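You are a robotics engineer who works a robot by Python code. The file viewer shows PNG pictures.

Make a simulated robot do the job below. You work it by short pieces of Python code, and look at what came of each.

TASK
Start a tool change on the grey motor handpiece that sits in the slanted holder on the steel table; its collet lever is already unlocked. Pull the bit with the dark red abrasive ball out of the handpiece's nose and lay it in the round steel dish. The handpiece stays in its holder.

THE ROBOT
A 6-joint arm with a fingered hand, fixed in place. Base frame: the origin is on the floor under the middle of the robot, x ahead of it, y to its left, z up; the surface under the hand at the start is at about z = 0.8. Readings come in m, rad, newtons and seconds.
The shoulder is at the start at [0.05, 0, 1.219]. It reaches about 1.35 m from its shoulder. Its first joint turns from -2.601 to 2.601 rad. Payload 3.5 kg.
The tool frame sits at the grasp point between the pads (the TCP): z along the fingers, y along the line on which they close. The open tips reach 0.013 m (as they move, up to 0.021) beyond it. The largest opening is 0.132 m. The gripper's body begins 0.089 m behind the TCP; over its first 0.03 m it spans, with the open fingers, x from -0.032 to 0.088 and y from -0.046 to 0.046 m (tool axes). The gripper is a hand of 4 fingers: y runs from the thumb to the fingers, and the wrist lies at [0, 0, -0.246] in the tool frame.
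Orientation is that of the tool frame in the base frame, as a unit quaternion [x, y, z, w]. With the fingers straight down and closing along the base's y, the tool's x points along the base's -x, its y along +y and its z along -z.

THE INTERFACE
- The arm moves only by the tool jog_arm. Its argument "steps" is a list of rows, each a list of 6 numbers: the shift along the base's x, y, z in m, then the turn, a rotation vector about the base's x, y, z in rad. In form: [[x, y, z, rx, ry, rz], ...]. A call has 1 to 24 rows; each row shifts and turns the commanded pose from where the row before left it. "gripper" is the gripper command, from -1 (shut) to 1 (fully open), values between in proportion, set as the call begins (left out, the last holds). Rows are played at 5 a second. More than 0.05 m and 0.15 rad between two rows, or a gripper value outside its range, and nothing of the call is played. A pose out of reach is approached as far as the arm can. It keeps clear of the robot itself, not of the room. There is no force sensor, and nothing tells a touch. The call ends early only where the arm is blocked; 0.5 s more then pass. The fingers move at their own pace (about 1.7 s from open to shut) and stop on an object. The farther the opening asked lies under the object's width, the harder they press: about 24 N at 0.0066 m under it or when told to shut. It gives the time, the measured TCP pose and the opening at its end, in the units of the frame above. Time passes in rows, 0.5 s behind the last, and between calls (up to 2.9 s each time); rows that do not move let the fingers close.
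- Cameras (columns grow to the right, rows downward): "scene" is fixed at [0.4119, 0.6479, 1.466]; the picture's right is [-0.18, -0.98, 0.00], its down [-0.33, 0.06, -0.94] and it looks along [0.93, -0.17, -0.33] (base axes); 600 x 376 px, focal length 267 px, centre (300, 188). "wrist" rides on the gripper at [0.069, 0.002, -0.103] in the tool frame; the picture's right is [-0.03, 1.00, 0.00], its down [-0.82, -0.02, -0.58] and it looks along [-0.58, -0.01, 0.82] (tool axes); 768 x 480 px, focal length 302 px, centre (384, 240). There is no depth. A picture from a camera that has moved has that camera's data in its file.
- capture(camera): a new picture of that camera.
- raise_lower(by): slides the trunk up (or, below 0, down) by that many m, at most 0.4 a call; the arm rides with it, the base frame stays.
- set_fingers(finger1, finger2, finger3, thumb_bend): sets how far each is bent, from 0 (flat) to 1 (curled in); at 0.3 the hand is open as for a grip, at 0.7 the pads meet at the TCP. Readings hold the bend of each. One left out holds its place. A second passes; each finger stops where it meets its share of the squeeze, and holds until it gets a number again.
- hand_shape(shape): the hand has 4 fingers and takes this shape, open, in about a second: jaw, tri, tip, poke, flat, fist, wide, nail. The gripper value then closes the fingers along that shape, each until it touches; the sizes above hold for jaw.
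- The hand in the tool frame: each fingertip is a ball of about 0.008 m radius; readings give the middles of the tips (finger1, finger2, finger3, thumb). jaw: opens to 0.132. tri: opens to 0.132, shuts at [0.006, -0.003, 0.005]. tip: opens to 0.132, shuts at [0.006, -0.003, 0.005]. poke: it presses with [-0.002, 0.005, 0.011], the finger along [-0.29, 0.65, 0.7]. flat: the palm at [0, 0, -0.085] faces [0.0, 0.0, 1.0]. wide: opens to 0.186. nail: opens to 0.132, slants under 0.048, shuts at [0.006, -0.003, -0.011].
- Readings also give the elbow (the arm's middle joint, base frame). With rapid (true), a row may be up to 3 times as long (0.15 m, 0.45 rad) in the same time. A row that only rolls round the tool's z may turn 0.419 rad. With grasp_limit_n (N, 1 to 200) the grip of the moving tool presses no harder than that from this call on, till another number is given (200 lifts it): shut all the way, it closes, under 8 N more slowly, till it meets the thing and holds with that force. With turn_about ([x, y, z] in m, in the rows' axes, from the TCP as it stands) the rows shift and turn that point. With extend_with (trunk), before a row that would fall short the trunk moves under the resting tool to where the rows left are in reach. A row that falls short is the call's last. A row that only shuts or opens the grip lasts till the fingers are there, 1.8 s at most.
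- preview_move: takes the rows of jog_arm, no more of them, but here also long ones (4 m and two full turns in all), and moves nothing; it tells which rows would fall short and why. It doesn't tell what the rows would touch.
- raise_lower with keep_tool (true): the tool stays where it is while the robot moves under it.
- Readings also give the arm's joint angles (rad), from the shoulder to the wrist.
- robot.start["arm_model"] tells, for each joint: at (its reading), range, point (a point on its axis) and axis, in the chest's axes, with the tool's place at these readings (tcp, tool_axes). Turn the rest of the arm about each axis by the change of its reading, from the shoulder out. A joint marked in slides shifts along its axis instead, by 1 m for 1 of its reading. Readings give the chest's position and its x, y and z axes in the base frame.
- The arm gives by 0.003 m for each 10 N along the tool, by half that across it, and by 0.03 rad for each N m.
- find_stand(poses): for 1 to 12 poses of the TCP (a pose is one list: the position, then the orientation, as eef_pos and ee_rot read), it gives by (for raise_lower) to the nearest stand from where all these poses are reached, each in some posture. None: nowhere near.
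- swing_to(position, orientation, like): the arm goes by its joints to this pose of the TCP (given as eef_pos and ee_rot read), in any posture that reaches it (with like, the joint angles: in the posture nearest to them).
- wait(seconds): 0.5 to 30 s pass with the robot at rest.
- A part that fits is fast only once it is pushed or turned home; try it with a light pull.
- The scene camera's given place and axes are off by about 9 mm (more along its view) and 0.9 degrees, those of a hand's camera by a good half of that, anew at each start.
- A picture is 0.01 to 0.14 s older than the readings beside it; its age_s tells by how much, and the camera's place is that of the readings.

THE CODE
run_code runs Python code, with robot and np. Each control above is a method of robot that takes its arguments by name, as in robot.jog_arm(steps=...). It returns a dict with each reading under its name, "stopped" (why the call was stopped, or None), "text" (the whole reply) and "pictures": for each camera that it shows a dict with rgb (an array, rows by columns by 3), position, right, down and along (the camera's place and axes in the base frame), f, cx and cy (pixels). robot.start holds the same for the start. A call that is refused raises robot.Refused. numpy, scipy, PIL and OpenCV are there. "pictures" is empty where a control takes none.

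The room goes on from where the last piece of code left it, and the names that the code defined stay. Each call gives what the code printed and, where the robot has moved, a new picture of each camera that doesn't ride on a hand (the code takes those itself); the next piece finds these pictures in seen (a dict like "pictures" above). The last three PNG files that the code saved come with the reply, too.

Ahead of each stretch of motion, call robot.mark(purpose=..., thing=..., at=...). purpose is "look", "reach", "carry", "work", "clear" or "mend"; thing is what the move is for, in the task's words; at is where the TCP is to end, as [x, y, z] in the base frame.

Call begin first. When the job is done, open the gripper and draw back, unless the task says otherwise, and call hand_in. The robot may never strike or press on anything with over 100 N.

Request:
begin()

```text
The code runs in /workdir/runs/start0.
time_s: 0.0
eef_pos: [0.96, -0.0904, 0.971]
ee_rot: [0.0, 1.0, 0.0, -0.001]
grip_width: 0.1318
shape: jaw
bend: [0.3, 0.3, 0.3, 0.3]
fingertips: [[0.0175, 0.074, 0.0051], [-0.0174, 0.0741, 0.0059], [-0.0174, -0.074, 0.0056], [0.0176, -0.0746, 0.0044]]
joint angles: [0.099, 0.0, 0.188, 0.246, 0.0, -1.571, -1.67]
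elbow: [0.8606, -0.0835, 1.2196]
trunk travel left (down, up): [-0.884, 0.086]
chest position: [-0.001, 0.0003, 1.2188]
chest axes: [[1.0, 0.0, 0.0], [0.0, 1.0, 0.0], [0.0, 0.0, 1.0]]
at 0 s; pictures: scene
```

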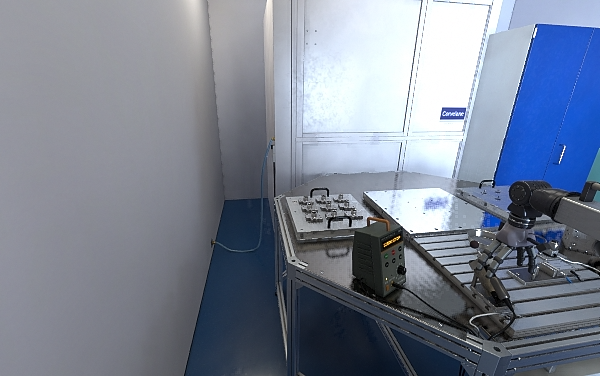

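```python
from PIL import Image
import json
print({k:v for k,v in robot.start.items() if k not in('pictures',)})
s=robot.capture(camera='scene'); w=robot.capture(camera='wrist')
ps=s['pictures']['scene']; pw=w['pictures']['wrist']
print({k:v for k,v in ps.items() if k!='rgb'});print({k:v for k,v in pw.items() if k!='rgb'})
Image.fromarray(ps['rgb']).crop((380,170,600,376)).resize((1100,1030),Image.LANCZOS).save('s.png')
Image.fromarray(pw['rgb']).resize((1536,960),Image.LANCZOS).save('w.png')
```

```text
{'stopped': None, 'text': 'time_s: 0.0\neef_pos: [0.96, -0.0904, 0.971]\nee_rot: [0.0, 1.0, 0.0, -0.001]\ngrip_width: 0.1318\nshape: jaw\nbend: [0.3, 0.3, 0.3, 0.3]\nfingertips: [[0.0175, 0.074, 0.0051], [-0.0174, 0.0741, 0.0059], [-0.0174, -0.074, 0.0056], [0.0176, -0.0746, 0.0044]]\njoint angles: [0.099, 0.0, 0.188, 0.246, 0.0, -1.571, -1.67]\nelbow: [0.8606, -0.0835, 1.2196]\ntrunk travel left (down, up): [-0.884, 0.086]\nchest position: [-0.001, 0.0003, 1.2188]\nchest axes: [[1.0, 0.0, 0.0], [0.0, 1.0, 0.0], [0.0, 0.0, 1.0]]', 'time_s': 0.0, 'eef_pos': [0.96, -0.0904, 0.971], 'ee_rot': [0.0, 1.0, 0.0, -0.001], 'grip_width': 0.1318, 'shape': 'jaw', 'bend': [0.3, 0.3, 0.3, 0.3], 'fingertips': [[0.0175, 0.074, 0.0051], [-0.0174, 0.0741, 0.0059], [-0.0174, -0.074, 0.0056], [0.0176, -0.0746, 0.0044]], 'joint angles': [0.099, 0.0, 0.188, 0.246, 0.0, -1.571, -1.67], 'elbow': [0.8606, -0.0835, 1.2196], 'trunk travel left (down, up)': [-0.884, 0.086], 'chest position': [-0.001, 0.0003, 1.2188], 'chest axes': [[1.0, 0.0, 0.0], [0.0, 1.0, 0.0], [0.0, 0.0, 1.0]], 'arm_model': {'at': [0.10018, 0.0, 0.18867, 0.24662, 0.0, -1.5708, -1.67098], 'range': [[-2.56563, 2.56563], [0.0, 0.0], [0.0, 0.31416], [0.0, 0.31416], [-2.86234, 2.86234], [-2.00713, 2.00713], [-3.00197, 3.00197]], 'point':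 [[0.05, 0.0, -0.11], [0.05, 0.0, 0.0], [0.5959, -0.0549, 0.0], [0.8612, -0.0816, 0.0], [0.8612, -0.0816, 0.0], [0.9607, -0.0916, 0.0], [0.9607, -0.0916, -0.065]], 'axis': [[0.0, 0.0, -1.0], [0.0, 0.0, 0.0], [0.995, -0.1001, 0.0], [0.995, -0.1001, 0.0], [0.995, -0.1001, 0.0], [-0.1001, -0.995, 0.0001], [0.0, -0.0001, -1.0]], 'slides': [False, False, True, True, False, False, False], 'tcp': [0.9607, -0.0916, -0.2464], 'tool_axes': [[-1.0, 0.0, 0.0], [0.0, 1.0, -0.0001], [0.0, -0.0001, -1.0]]}}
{'position': array([0.4119, 0.6479, 1.466 ]), 'right': array([-0.1768, -0.9843,  0.    ]), 'down': array([-0.3285,  0.059 , -0.9427]), 'along': array([ 0.9278, -0.1666, -0.3337]), 'f': 266.6, 'cx': 300.0, 'cy': 188.0, 'age_s': 0.053}
{'position': array([ 0.8918, -0.091 ,  1.0757]), 'right': array([ 2.520e-02,  9.997e-01, -4.000e-04]), 'down': array([ 0.8162, -0.0204,  0.5775]), 'along': array([ 0.5773, -0.0149, -0.8164]), 'f': 301.5, 'cx': 384.0, 'cy': 240.0, 'age_s': 0.024}
at 0 s; pictures: s.png, w.png
```

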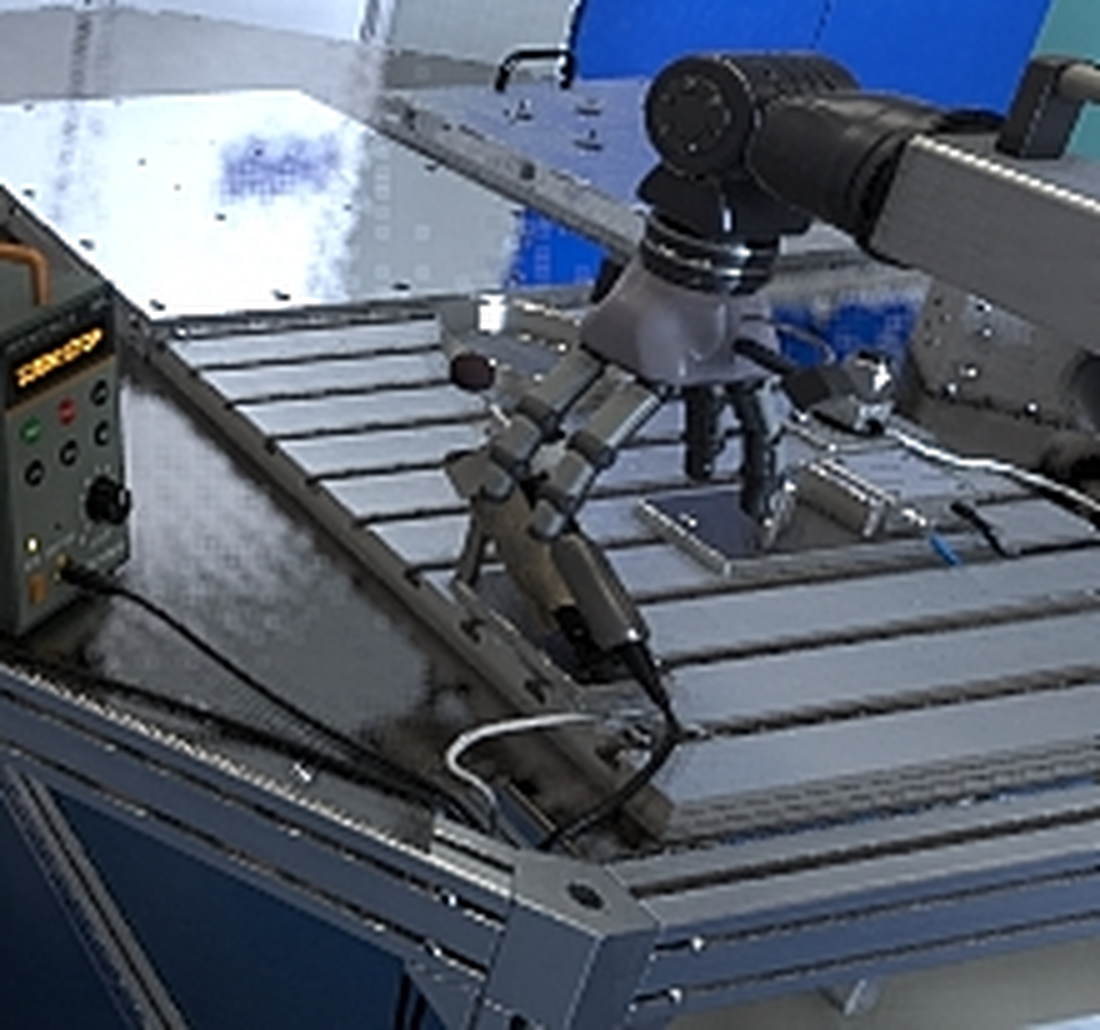

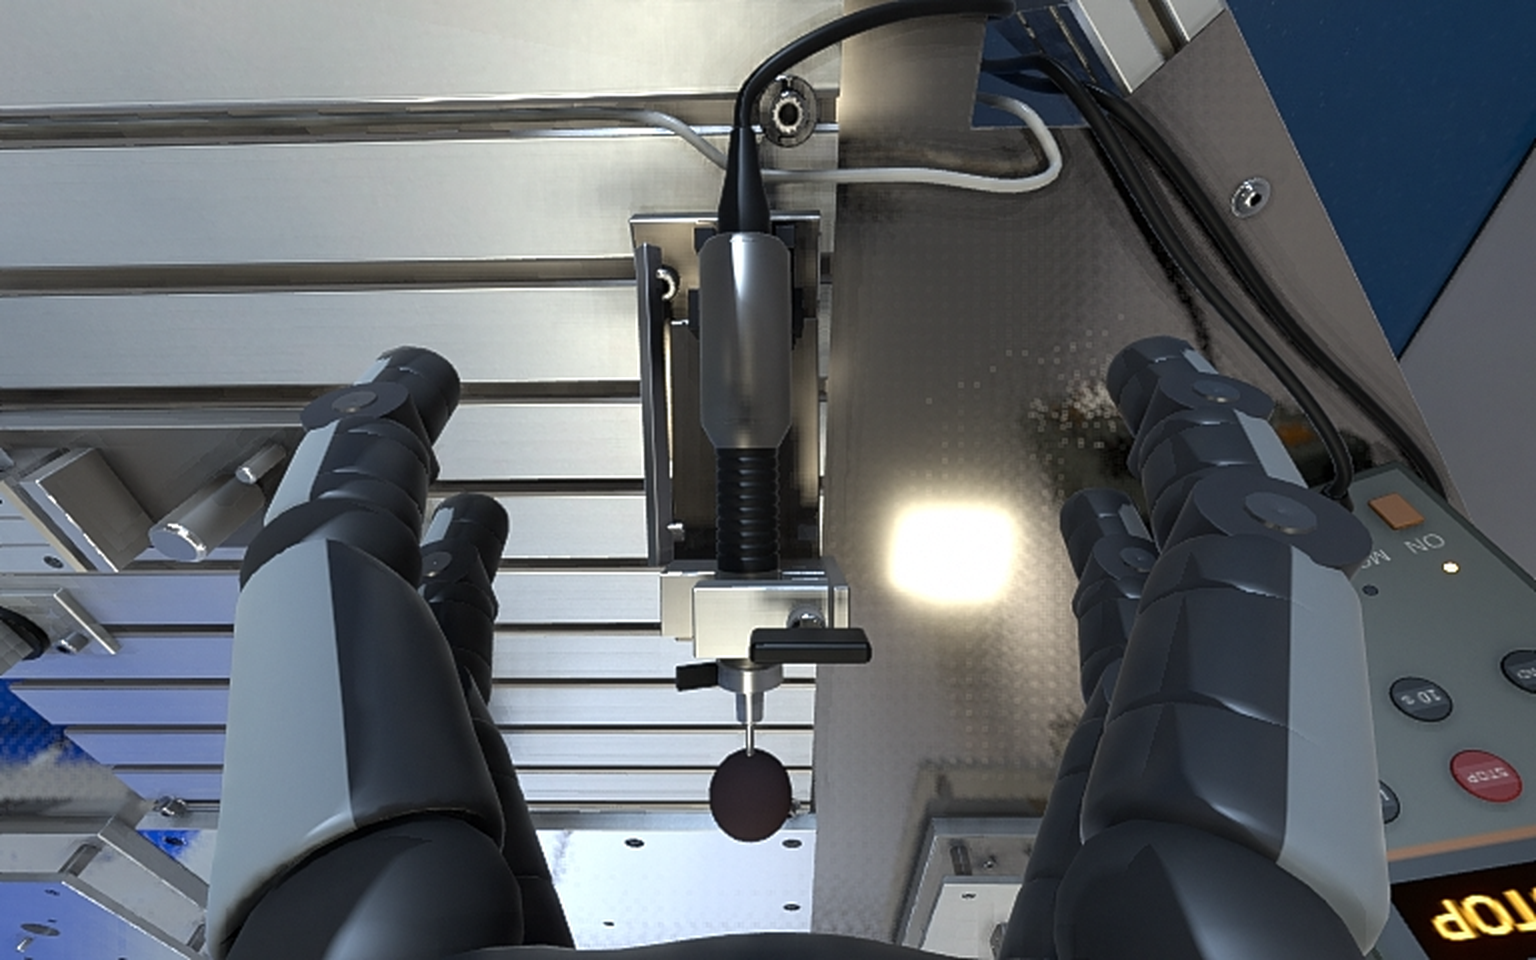

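```python
def ray(p,u,v):
    d=np.array(p['along'])+np.array(p['right'])*(u-p['cx'])/p['f']+np.array(p['down'])*(v-p['cy'])/p['f']
    return np.array(p['position']),d/np.linalg.norm(d)
def tri(rs):
    A=np.zeros((3,3));b=np.zeros(3)
    for o,d in rs:
        M=np.eye(3)-np.outer(d,d);A+=M;b+=M@o
    x=np.linalg.solve(A,b)
    return x,[np.linalg.norm((np.eye(3)-np.outer(d,d))@(x-o)) for o,d in rs]
def proj(p,X):
    d=np.array(X)-np.array(p['position']);z=d@p['along']
    return np.array([p['cx']+p['f']*(d@p['right'])/z,p['cy']+p['f']*(d@p['down'])/z])
def onz(p,u,v,z):
    o,d=ray(p,u,v);return o+d*(z-o[2])/d[2]
def crop(p,box,k,name,rot=False):
    im=Image.fromarray(p['rgb']).crop(box);im=im.resize((im.width*k,im.height*k),Image.BICUBIC)
    if rot: im=im.rotate(180)
    im.save(name)
print(tri([ray(ps,474.4,244.2),ray(pw,375,397.5)]))
print('tail',tri([ray(ps,380+635/5,170+645/5),ray(pw,372,117)]))
crop(pw,(300,240,460,440),6,'w.png')
crop(ps,(440,210,600,320),9,'s.png')
crop(ps,(270,150,600,376),4,'s2.png')
```

```text
(array([ 1.11088706, -0.10321882,  0.96411874]), [np.float64(0.0007739773405979986), np.float64(0.0007739773405980568)])
tail (array([ 0.94390576, -0.09778798,  0.86949409]), [np.float64(0.004893865906887783), np.float64(0.0048938659068879405)])
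at 0 s; pictures: w.png, s.png, s2.png
```

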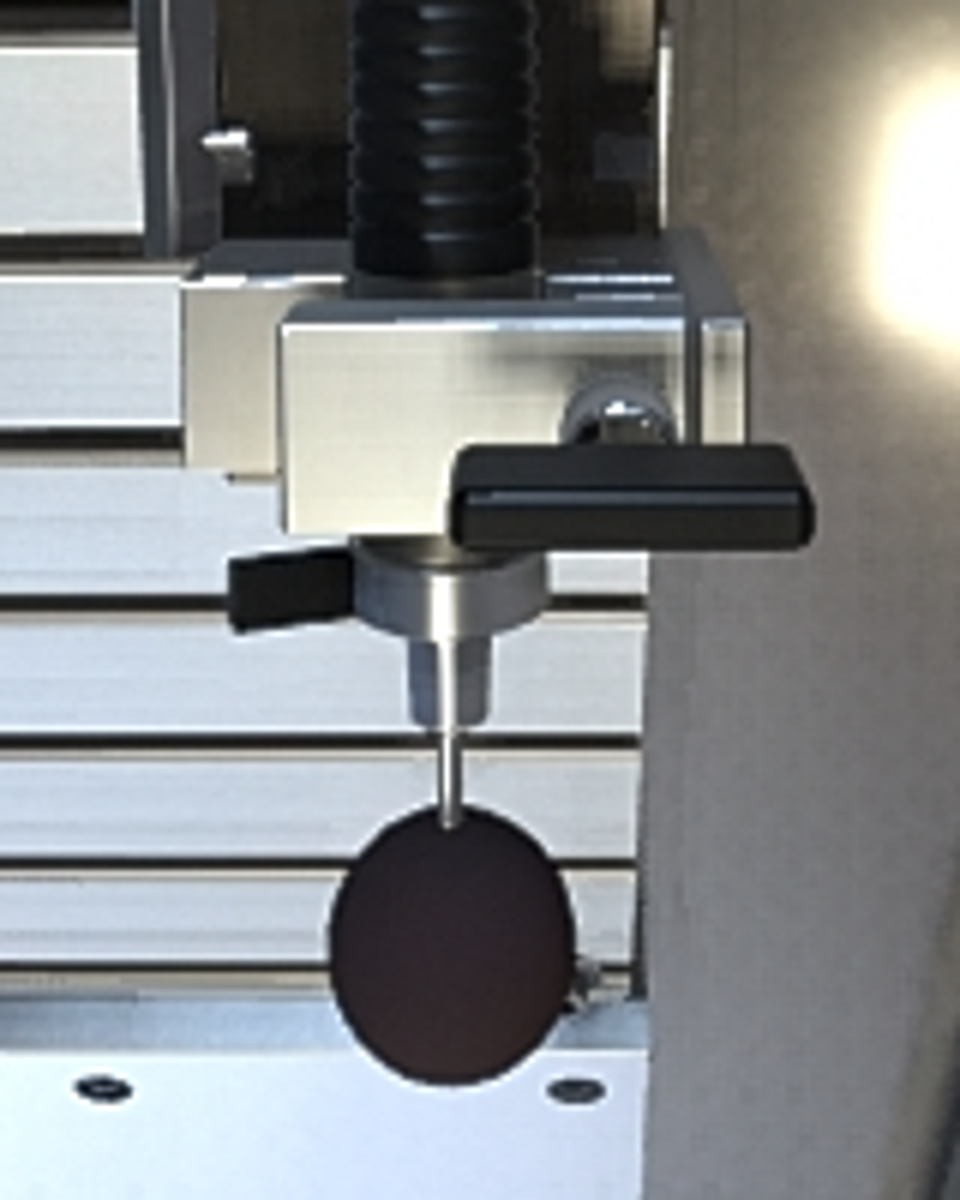

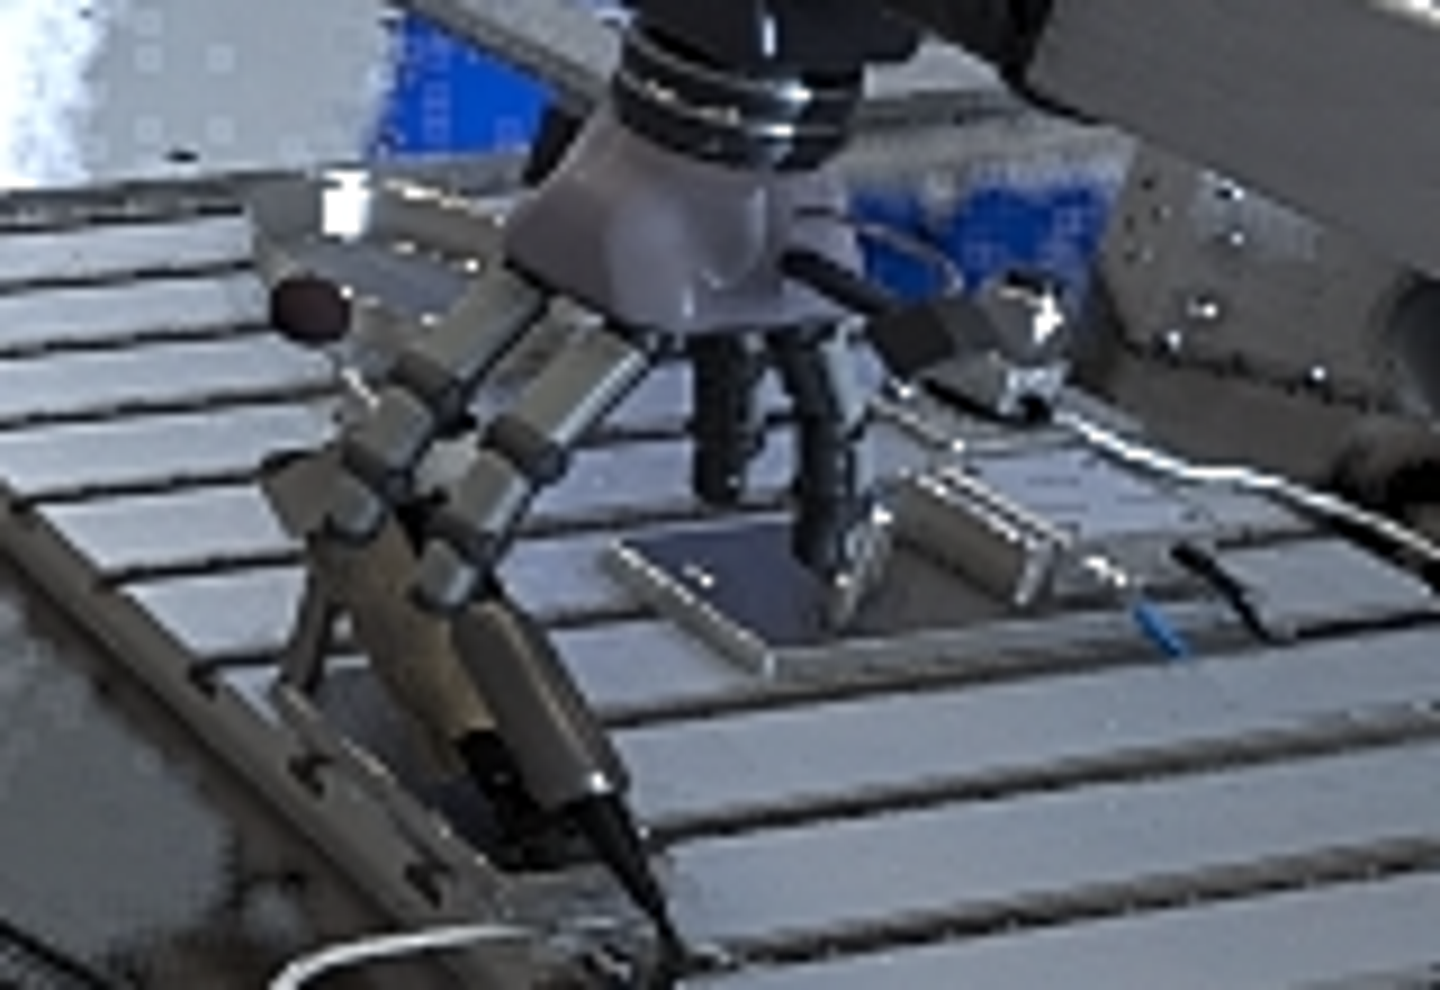

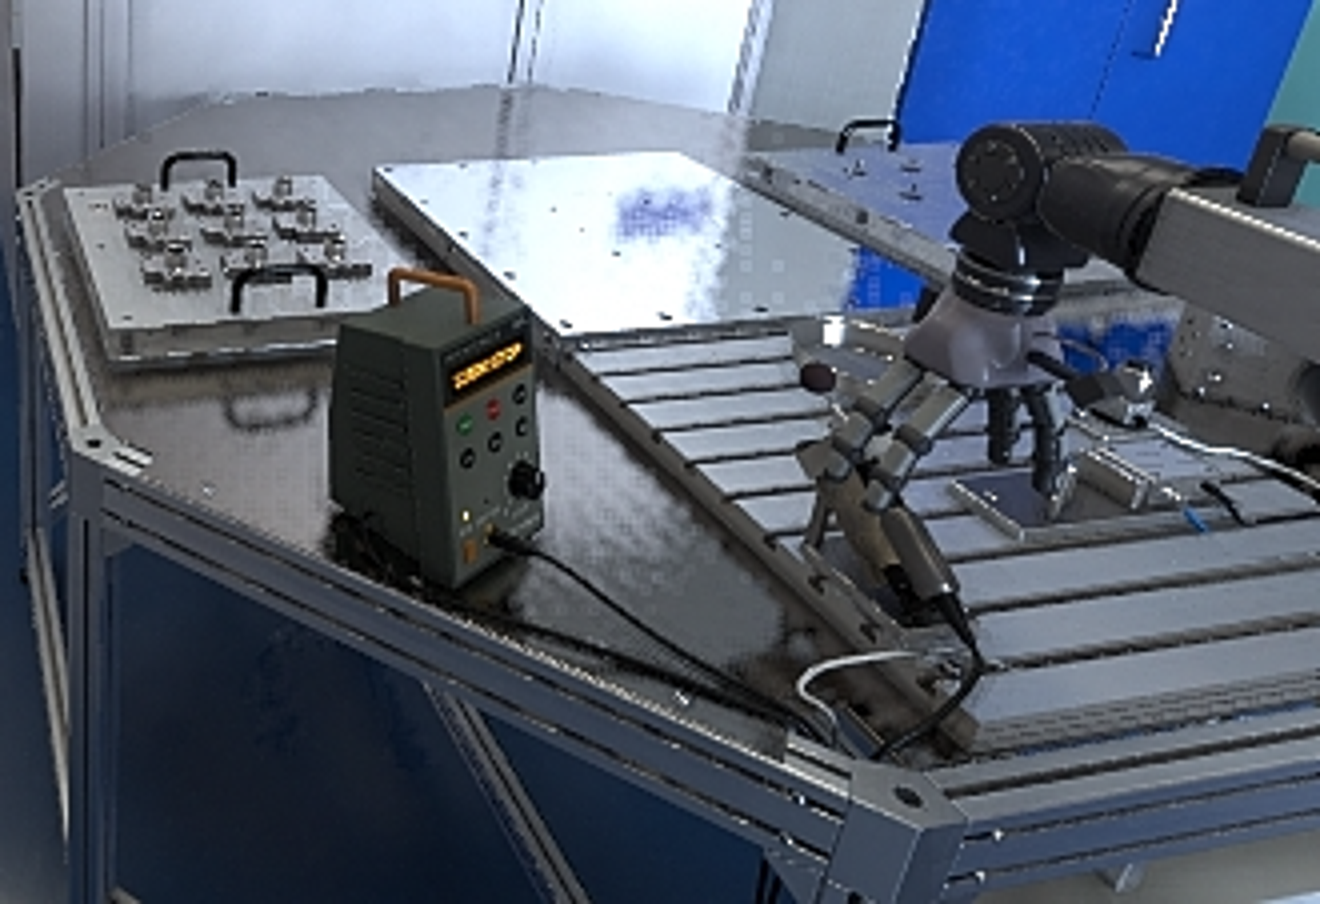

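```python
import cv2
from scipy.spatial.transform import Rotation as R
def top(p,z,x0=0.7,x1=1.7,y0=-0.8,y1=0.5,res=0.0015):
    xs=np.arange(x1,x0,-res);ys=np.arange(y1,y0,-res)
    X,Y=np.meshgrid(xs,ys,indexing='ij')
    D=np.stack([X,Y,np.full_like(X,z)],-1)-p['position']
    zz=D@p['along']
    u=p['cx']+p['f']*(D@p['right'])/zz;v=p['cy']+p['f']*(D@p['down'])/zz
    u[zz<=0]=-10
    im=cv2.remap(np.ascontiguousarray(p['rgb']),(u-0.5).astype('f4'),(v-0.5).astype('f4'),cv2.INTER_CUBIC)
    for x in np.arange(np.ceil(x0*10)/10,x1,0.1):
        r=int((x1-x)/res);cv2.line(im,(0,r),(12,r),(255,255,0),1);cv2.putText(im,'%.1f'%x,(14,r+4),0,0.4,(255,255,0),1)
    for y in np.arange(np.ceil(y0*10)/10,y1,0.1):
        c=int((y1-y)/res);cv2.line(im,(c,0),(c,12),(255,255,0),1);cv2.putText(im,'%.1f'%y,(c-12,24),0,0.4,(255,255,0),1)
    return im
Image.fromarray(top(ps,0.8,res=0.001)).save('s.png');Image.fromarray(top(pw,0.8,res=0.001)).save('w.png')
print(robot.preview_move(steps=[[0.12,-0.01,0.06,0,-0.35,0],[0.03,0,-0.06,0,0,0],[0.05,0,0.03,0,0,0]])['text'])
```

```text
would fall short: row 1, 2, 3 (row 1: the arm can't take that pose from this posture; short by 0.132 m and 0.332 rad; no clear posture reaches the last pose from here; with extend_with the robot looks for a place from which the rows are in reach)
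fingertips at the last pose, as now bent (base frame): [[1.145, -0.028, 0.992], [1.179, -0.028, 1.004], [1.179, -0.176, 1.004], [1.145, -0.176, 0.992]]
at 0 s; pictures: scene, s.png, w.png
```

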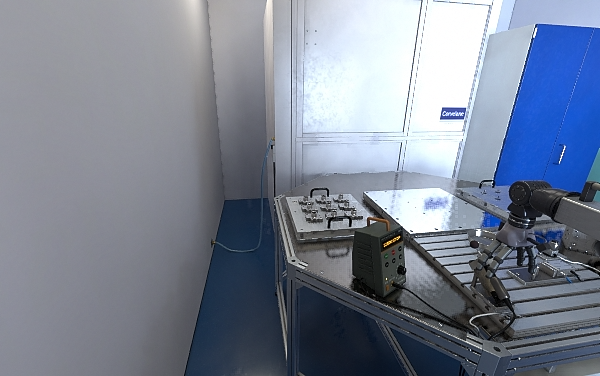

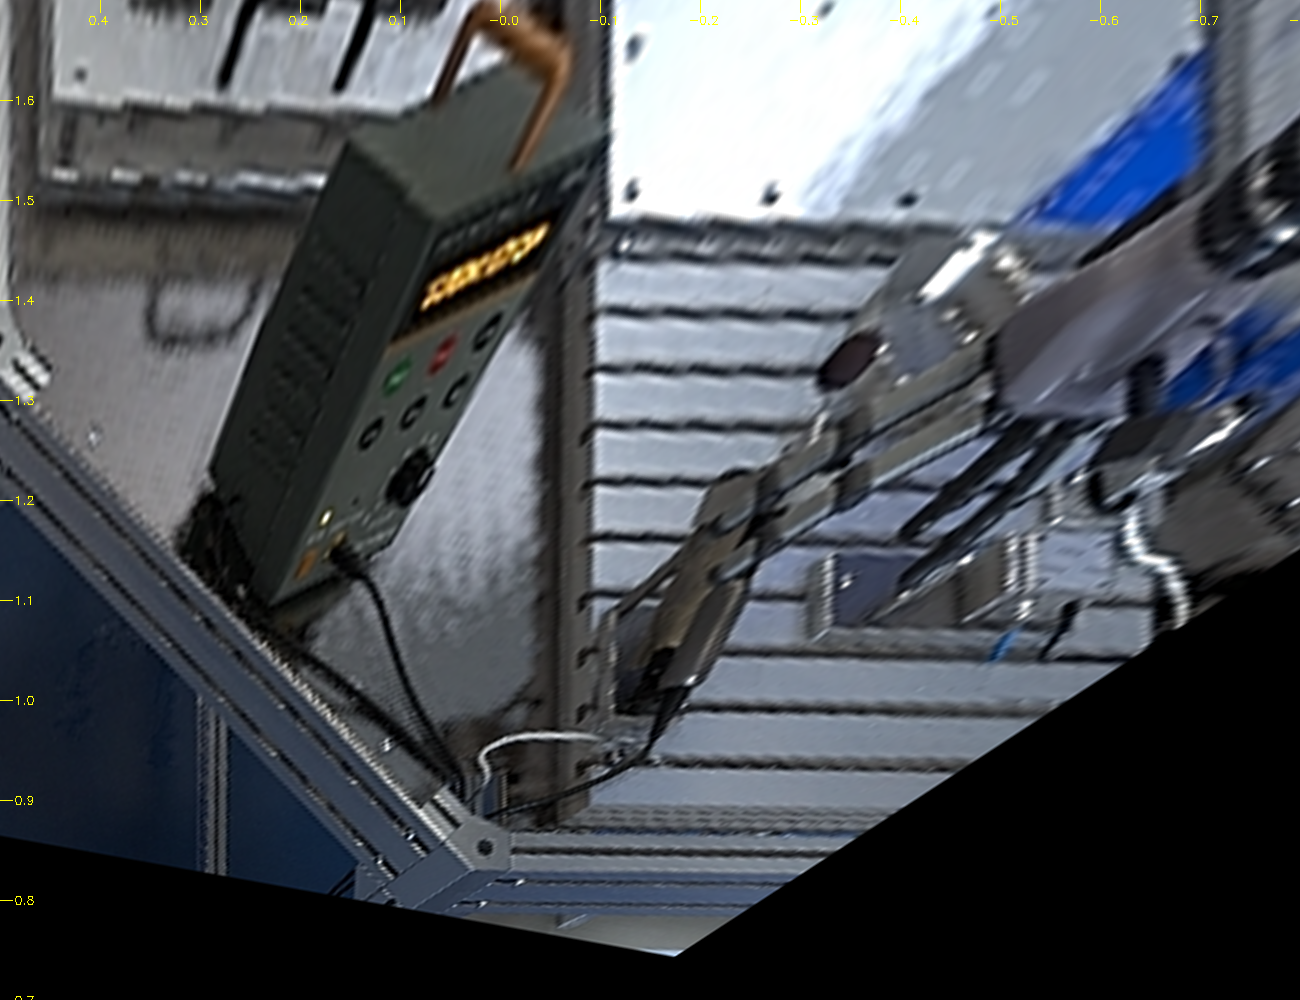

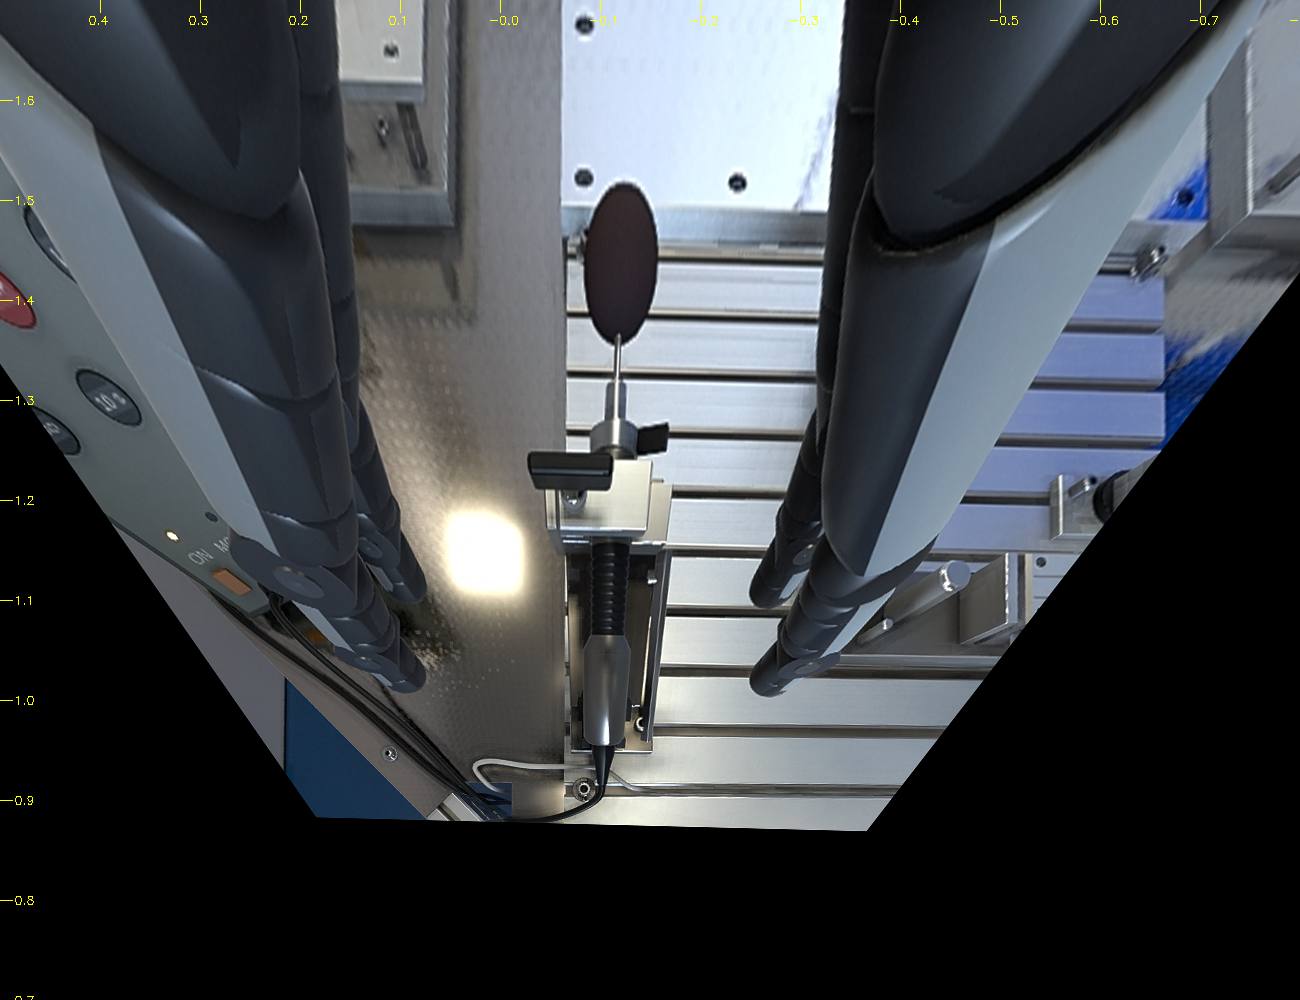

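```python
for st in ([[0.05,0,0,0,0,0]],[[0,0,0.01,0,0,0]],[[0,0,0.03,0,0,0]],[[0,0,0.05,0,0,0]],[[0,0,-0.03,0,0,0]],[[0,0,-0.06,0,0,0]],[[0,0,-0.15,0,0,0]],[[0.1,0,0.015,0,-0.35,0]],[[0.15,-0.013,0.0,0,-0.35,0],[0.04,0,0.023,0,0,0]],[[0.15,-0.013,-0.007,0,0,0],[0.035,0,0.02,0,0,0]]):
    print(st,robot.preview_move(steps=st)['text'].split('\n')[0])
crop(ps,(455,215,535,275),14,'s.png')
```

```text
[[0.05, 0, 0, 0, 0, 0]] every row is in reach
[[0, 0, 0.01, 0, 0, 0]] would fall short: row 1 (row 1: the arm can't take that pose from this posture; short by 0.01 m and 0.0 rad; no clear posture reaches the last pose from here; with extend_with the robot looks for a place from which the rows are in reach)
[[0, 0, 0.03, 0, 0, 0]] would fall short: row 1 (row 1: the arm can't take that pose from this posture; short by 0.03 m and 0.0 rad; no clear posture reaches the last pose from here; with extend_with the robot looks for a place from which the rows are in reach)
[[0, 0, 0.05, 0, 0, 0]] would fall short: row 1 (row 1: the arm can't take that pose from this posture; short by 0.051 m and 0.0 rad; the last pose is in reach with the trunk moved by 0.05 m; with extend_with the robot looks for a place from which the rows are in reach)
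[[0, 0, -0.03, 0, 0, 0]] would fall short: row 1 (row 1: the arm can't take that pose from this posture; short by 0.03 m and 0.0 rad; no clear posture reaches the last pose from here; with extend_with the robot looks for a place from which the rows are in reach)
[[0, 0, -0.06, 0, 0, 0]] would fall short: row 1 (row 1: the arm can't take that pose from this posture; short by 0.06 m and 0.0 rad; no clear posture reaches the last pose from here; with extend_with the robot looks for a place from which the rows are in reach)
[[0, 0, -0.15, 0, 0, 0]] would fall short: row 1 (row 1: the arm can't take that pose from this posture; short by 0.149 m and 0.0 rad; the last pose is in reach with the trunk moved by -0.15 m; with extend_with the robot looks for a place from which the rows are in reach)
[[0.1, 0, 0.015, 0, -0.35, 0]] would fall short: row 1 (row 1: the arm can't take that pose from this posture; short by 0.09 m and 0.297 rad; another posture of the arm reaches the last pose; with extend_with the robot looks for a place from which the rows are in reach)
[[0.15, -0.013, 0.0, 0, -0.35, 0], [0.04, 0, 0.023, 0, 0, 0]] would fall short: row 1, 2 (row 1: the arm can't take that pose from this posture; short by 0.085 m and 0.192 rad; no clear posture reaches the last pose from here; with extend_with the robot looks for a place from which the rows are in reach)
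[[0.15, -0.013, -0.007, 0, 0, 0], [0.035, 0, 0.02, 0, 0, 0]] would fall short: row 1, 2 (row 1: the arm can't take that pose from this posture; short by 0.085 m and 0.0 rad; no clear posture reaches the last pose from here; with extend_with the robot looks for a place from which the rows are in reach)
at 0 s; pictures: scene, s.png
```

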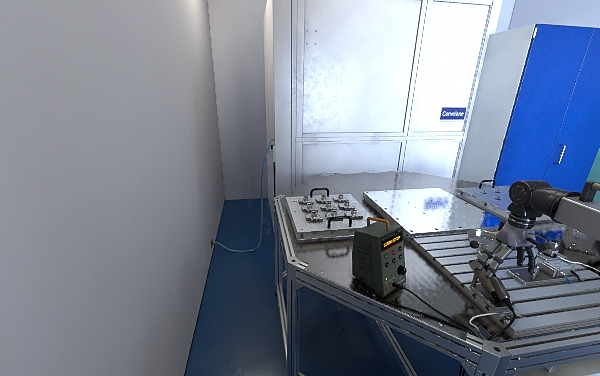

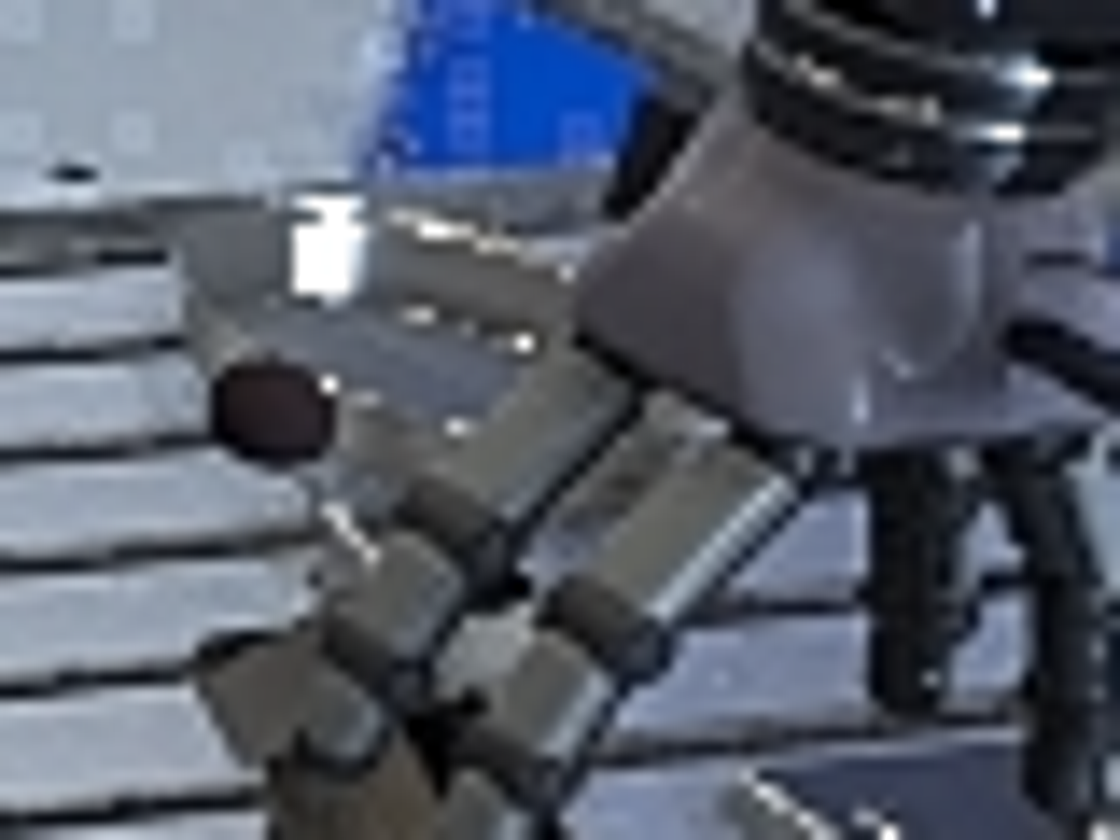

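```python
R0=R.from_matrix(np.diag([-1.,1,-1]))
def ori(th,ph,ps_=0):
    return R.from_euler('z',ps_,degrees=True)*R.from_euler('y',-th,degrees=True)*R.from_euler('x',-ph,degrees=True)*R0
L=0.2464
cmd={'p':np.array([0.96,-0.0904,0.971]),'R':R.from_quat([0,1,0,-0.001]),'zw':0.971+L}
def tz(Rr): return cmd['zw']+L*Rr.as_matrix()[2,2]
def rows_of(poses):
    p,Rr=cmd['p'],cmd['R'];out=[]
    for q,Rq in poses:
        out.append([float(a) for a in list(q-p)+list((Rq*Rr.inv()).as_rotvec())]);p,Rr=q,Rq
    return out
def path(xy0,a0,xy1,a1,n):
    out=[]
    for i in range(1,n+1):
        s=i/n;s=0.5*s+0.5*(3*s*s-2*s**3)
        Rr=ori(*(np.array(a0)+s*(np.array(a1)-np.array(a0))))
        xy=np.array(xy0)+s*(np.array(xy1)-np.array(xy0))
        out.append((np.array([xy[0],xy[1],tz(Rr)]),Rr))
    return out
def go(poses,**k):
    r=robot.jog_arm(steps=rows_of(poses),**k)
    cmd['p'],cmd['R']=poses[-1]
    print(r['text']);print('cmd',cmd['p'].round(4),'rot err',(R.from_quat(r['ee_rot'])*cmd['R'].inv()).as_rotvec().round(4))
    return r
P=path([0.96,-0.0904],[0,0,0],[0.99,-0.098],[4,28,0],6)
pv=robot.preview_move(steps=rows_of(P))['text'];print(pv)
if pv.startswith('every row'):
    robot.mark(purpose='reach',thing='bit with the dark red abrasive ball',at=[float(a) for a in P[-1][0]])
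    r=go(P)
    w1=robot.capture(camera='wrist');pw1=w1['pictures']['wrist'];ps1=robot.capture(camera='scene')['pictures']['scene']
    Image.fromarray(pw1['rgb']).resize((1536,960),Image.LANCZOS).save('w.png')
    crop(ps1,(440,200,600,320),8,'s.png')
    Image.fromarray(top(pw1,0.8,y0=-1.0,y1=0.3,res=0.001)).save('t.png')
```

```text
every row is in reach
fingertips at the last pose, as now bent (base frame): [[0.975, -0.036, 0.962], [1.011, -0.036, 0.964], [1.007, -0.167, 1.033], [0.971, -0.167, 1.031]]
time_s: 1.7
eef_pos: [0.9905, -0.0995, 1.0021]
ee_rot: [0.009, 0.97, -0.24, 0.037]
grip_width: 0.1318
shape: jaw
bend: [0.3, 0.3, 0.3, 0.3]
fingertips: [[0.0175, 0.074, 0.0051], [-0.0174, 0.0741, 0.0059], [-0.0174, -0.074, 0.0056], [0.0176, -0.0746, 0.0044]]
joint angles: [-0.017, 0.0, 0.194, 0.251, -0.487, -1.513, -1.518]
elbow: [0.8717, 0.0158, 1.2174]
joints allow a turn about the tool's z of: [4.538, -1.396]
trunk travel left (down, up): [-0.884, 0.086]
chest position: [-0.001, 0.0002, 1.2188]
chest axes: [[1.0, 0.0, 0.0], [0.0, 1.0, 0.0001], [0.0, -0.0001, 1.0]]
cmd [ 0.99   -0.098   1.0004] rot err [ 0.0036 -0.0064  0.0006]
at 2 s; pictures: scene, w.png, s.png, t.png
```

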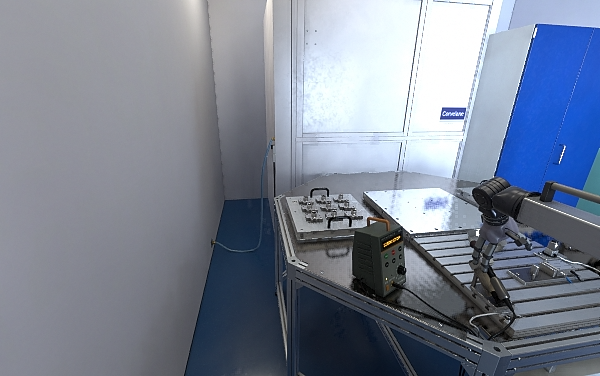

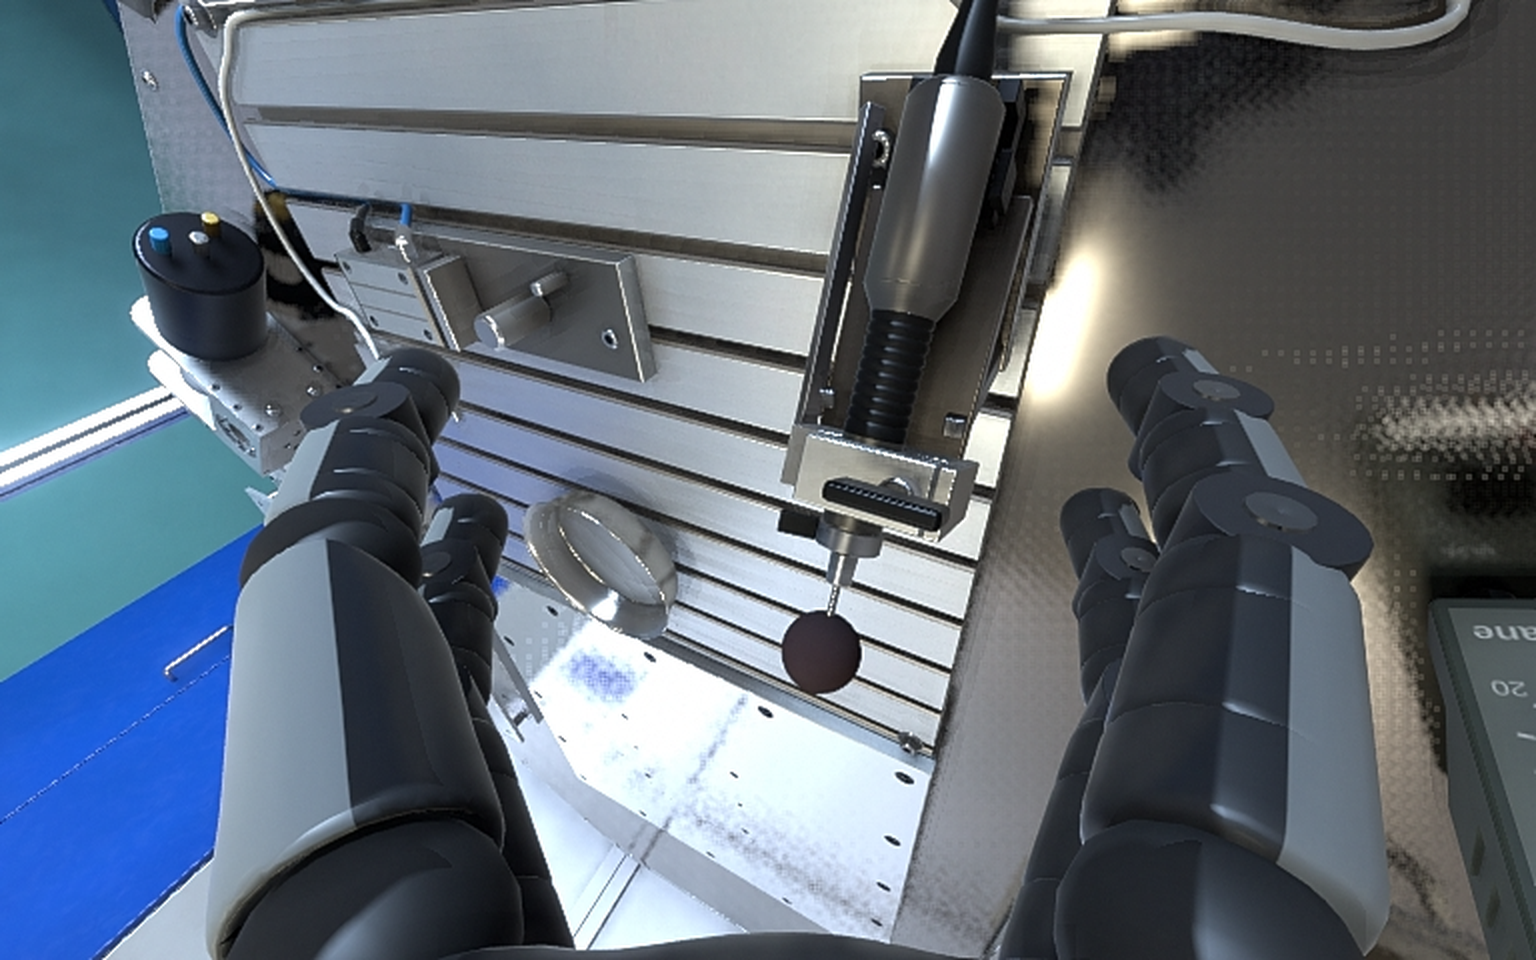

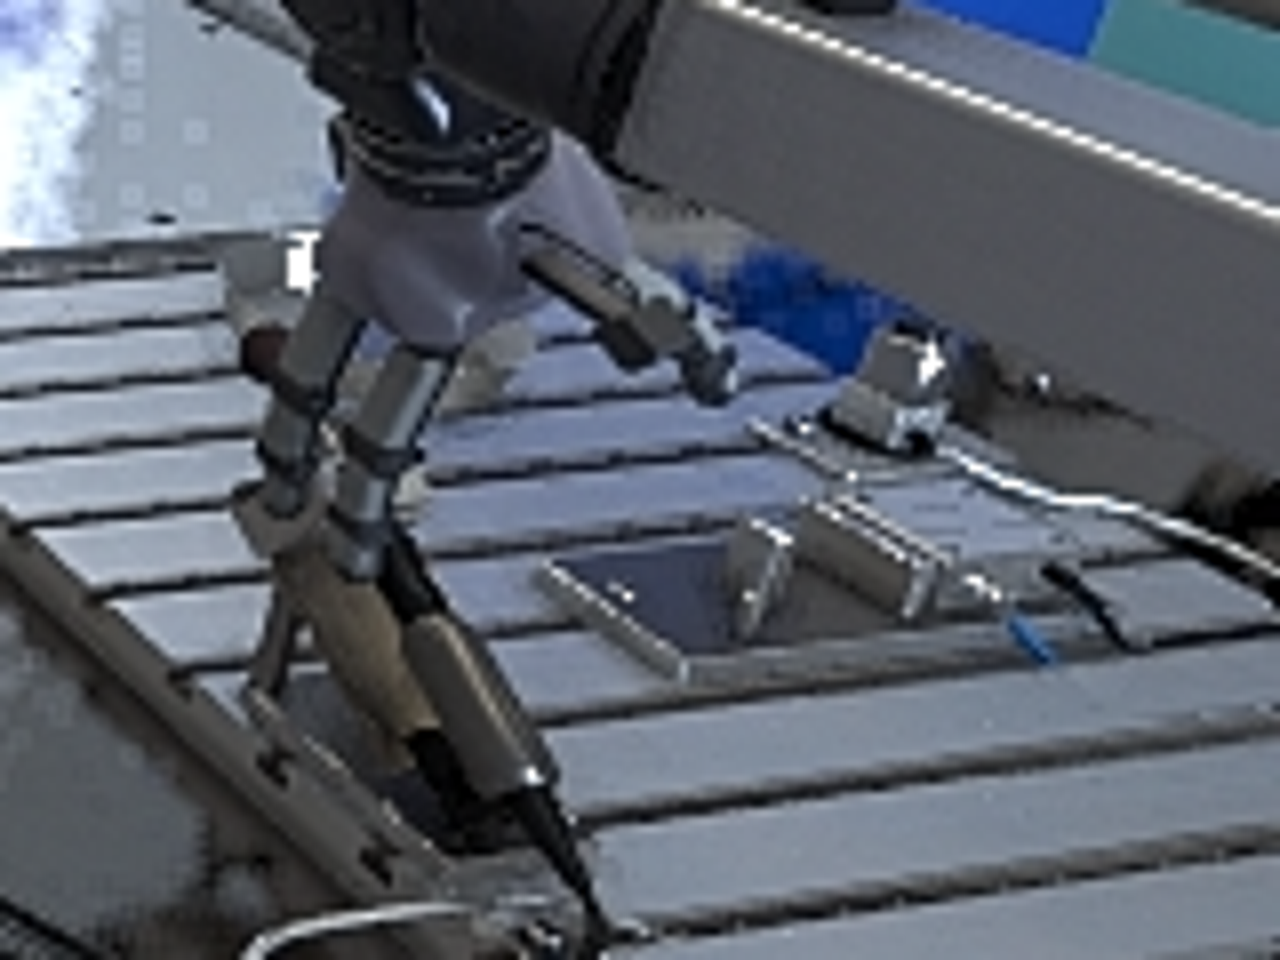

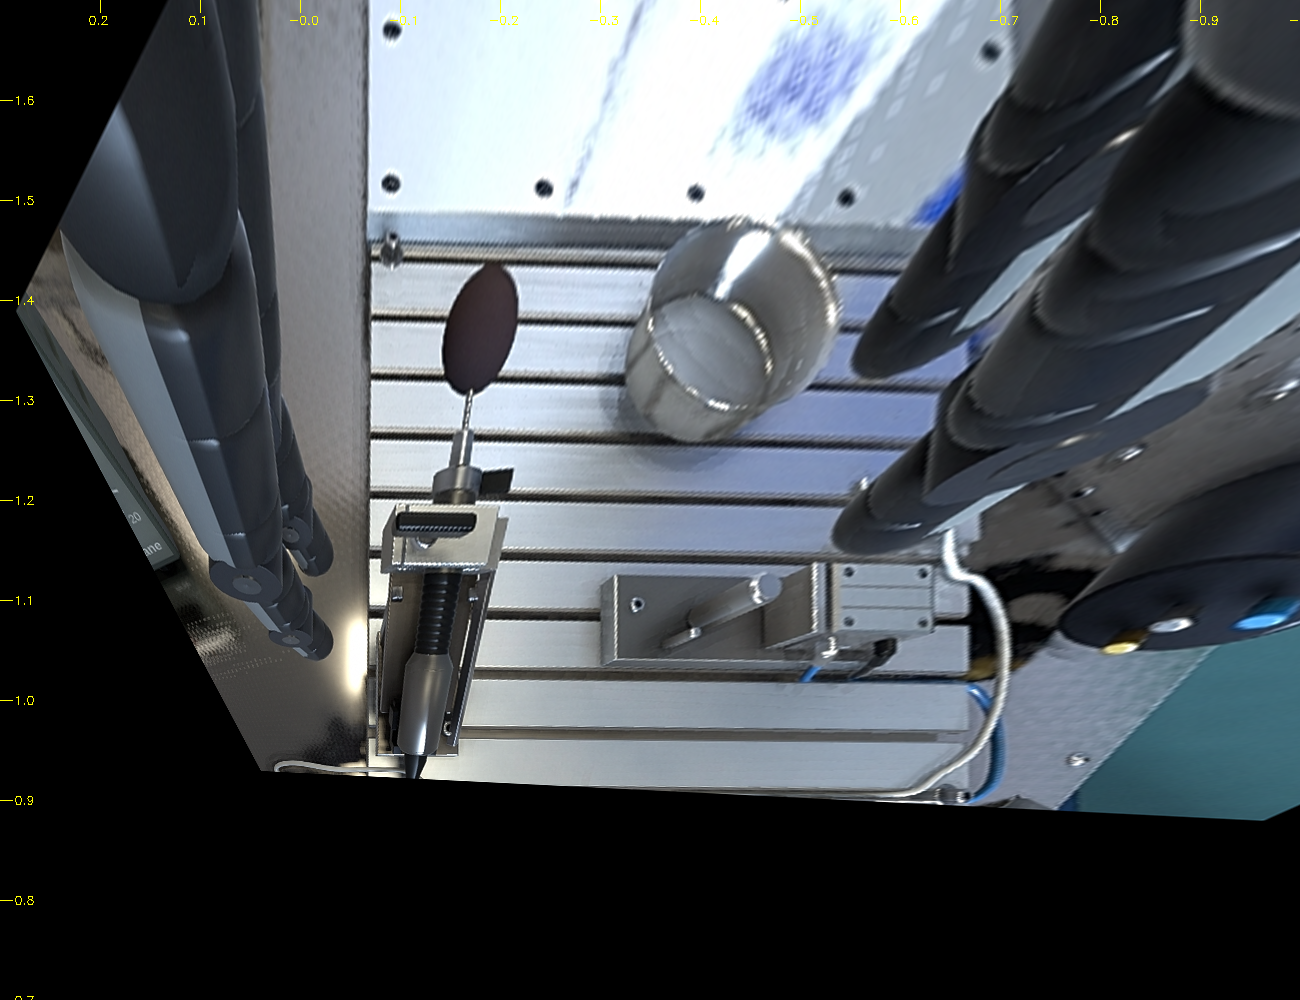

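```python
def sheet(items,name,h=14,k=10,cols=5):
    # items: (pic,u,v,label); marks the given point
    tiles=[]
    for p,u,v,lab in items:
        M=np.array([[k,0,(h-u+0.5)*k-0.5],[0,k,(h-v+0.5)*k-0.5]],dtype='f4')
        t=cv2.warpAffine(np.ascontiguousarray(p['rgb']),M,(2*h*k,2*h*k),flags=cv2.INTER_CUBIC)
        c=h*k
        for a,b in(((c-14,c),(c-4,c)),((c+4,c),(c+14,c)),((c,c-14),(c,c-4)),((c,c+4),(c,c+14))):cv2.line(t,a,b,(255,0,0),1)
        cv2.putText(t,lab,(3,14),0,0.5,(0,255,0),1);tiles.append(t)
    while len(tiles)%cols:tiles.append(np.zeros_like(tiles[0]))
    Image.fromarray(np.vstack([np.hstack(tiles[i:i+cols]) for i in range(0,len(tiles),cols)])).save(name)
obs={'A':{0:(396,421.5),1:(452,388.5)},'B':{0:(317,421.5),1:(382.5,355.5)},'C':{0:(395.5,453.5),1:(446,420)},
'bp1':{0:(315.5,107.5),1:(431,37.5)},'bp2':{0:(410,106),1:(536,36)},'post':{0:(89,270.5),1:(245,165.5)},'pin':{0:(123,236.5),1:(268.5,144.5)},
'cl1':{0:(347,293.5),1:(404,217)},'cl2':{0:(347,328.5),1:(398,251.5)},'lev':{0:(338.5,345),1:(389,264)}}
W=[pw,pw1]
sheet([(W[i],*o[i],n+str(i)) for n,o in obs.items() for i in o],'s.png',cols=4,h=14,k=10)
crop(pw1,(245,225,465,360),7,'w.png')
print({k:v for k,v in pw1.items() if k!='rgb'})
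```

```text
{'position': array([ 0.915 , -0.049 ,  1.0872]), 'right': array([ 0.0603,  0.8838, -0.464 ]), 'down': array([0.7759, 0.2509, 0.5788]), 'along': array([ 0.6279, -0.3949, -0.6706]), 'f': 301.5, 'cx': 384.0, 'cy': 240.0, 'age_s': 0.022}
at 2 s; pictures: s.png, w.png
```

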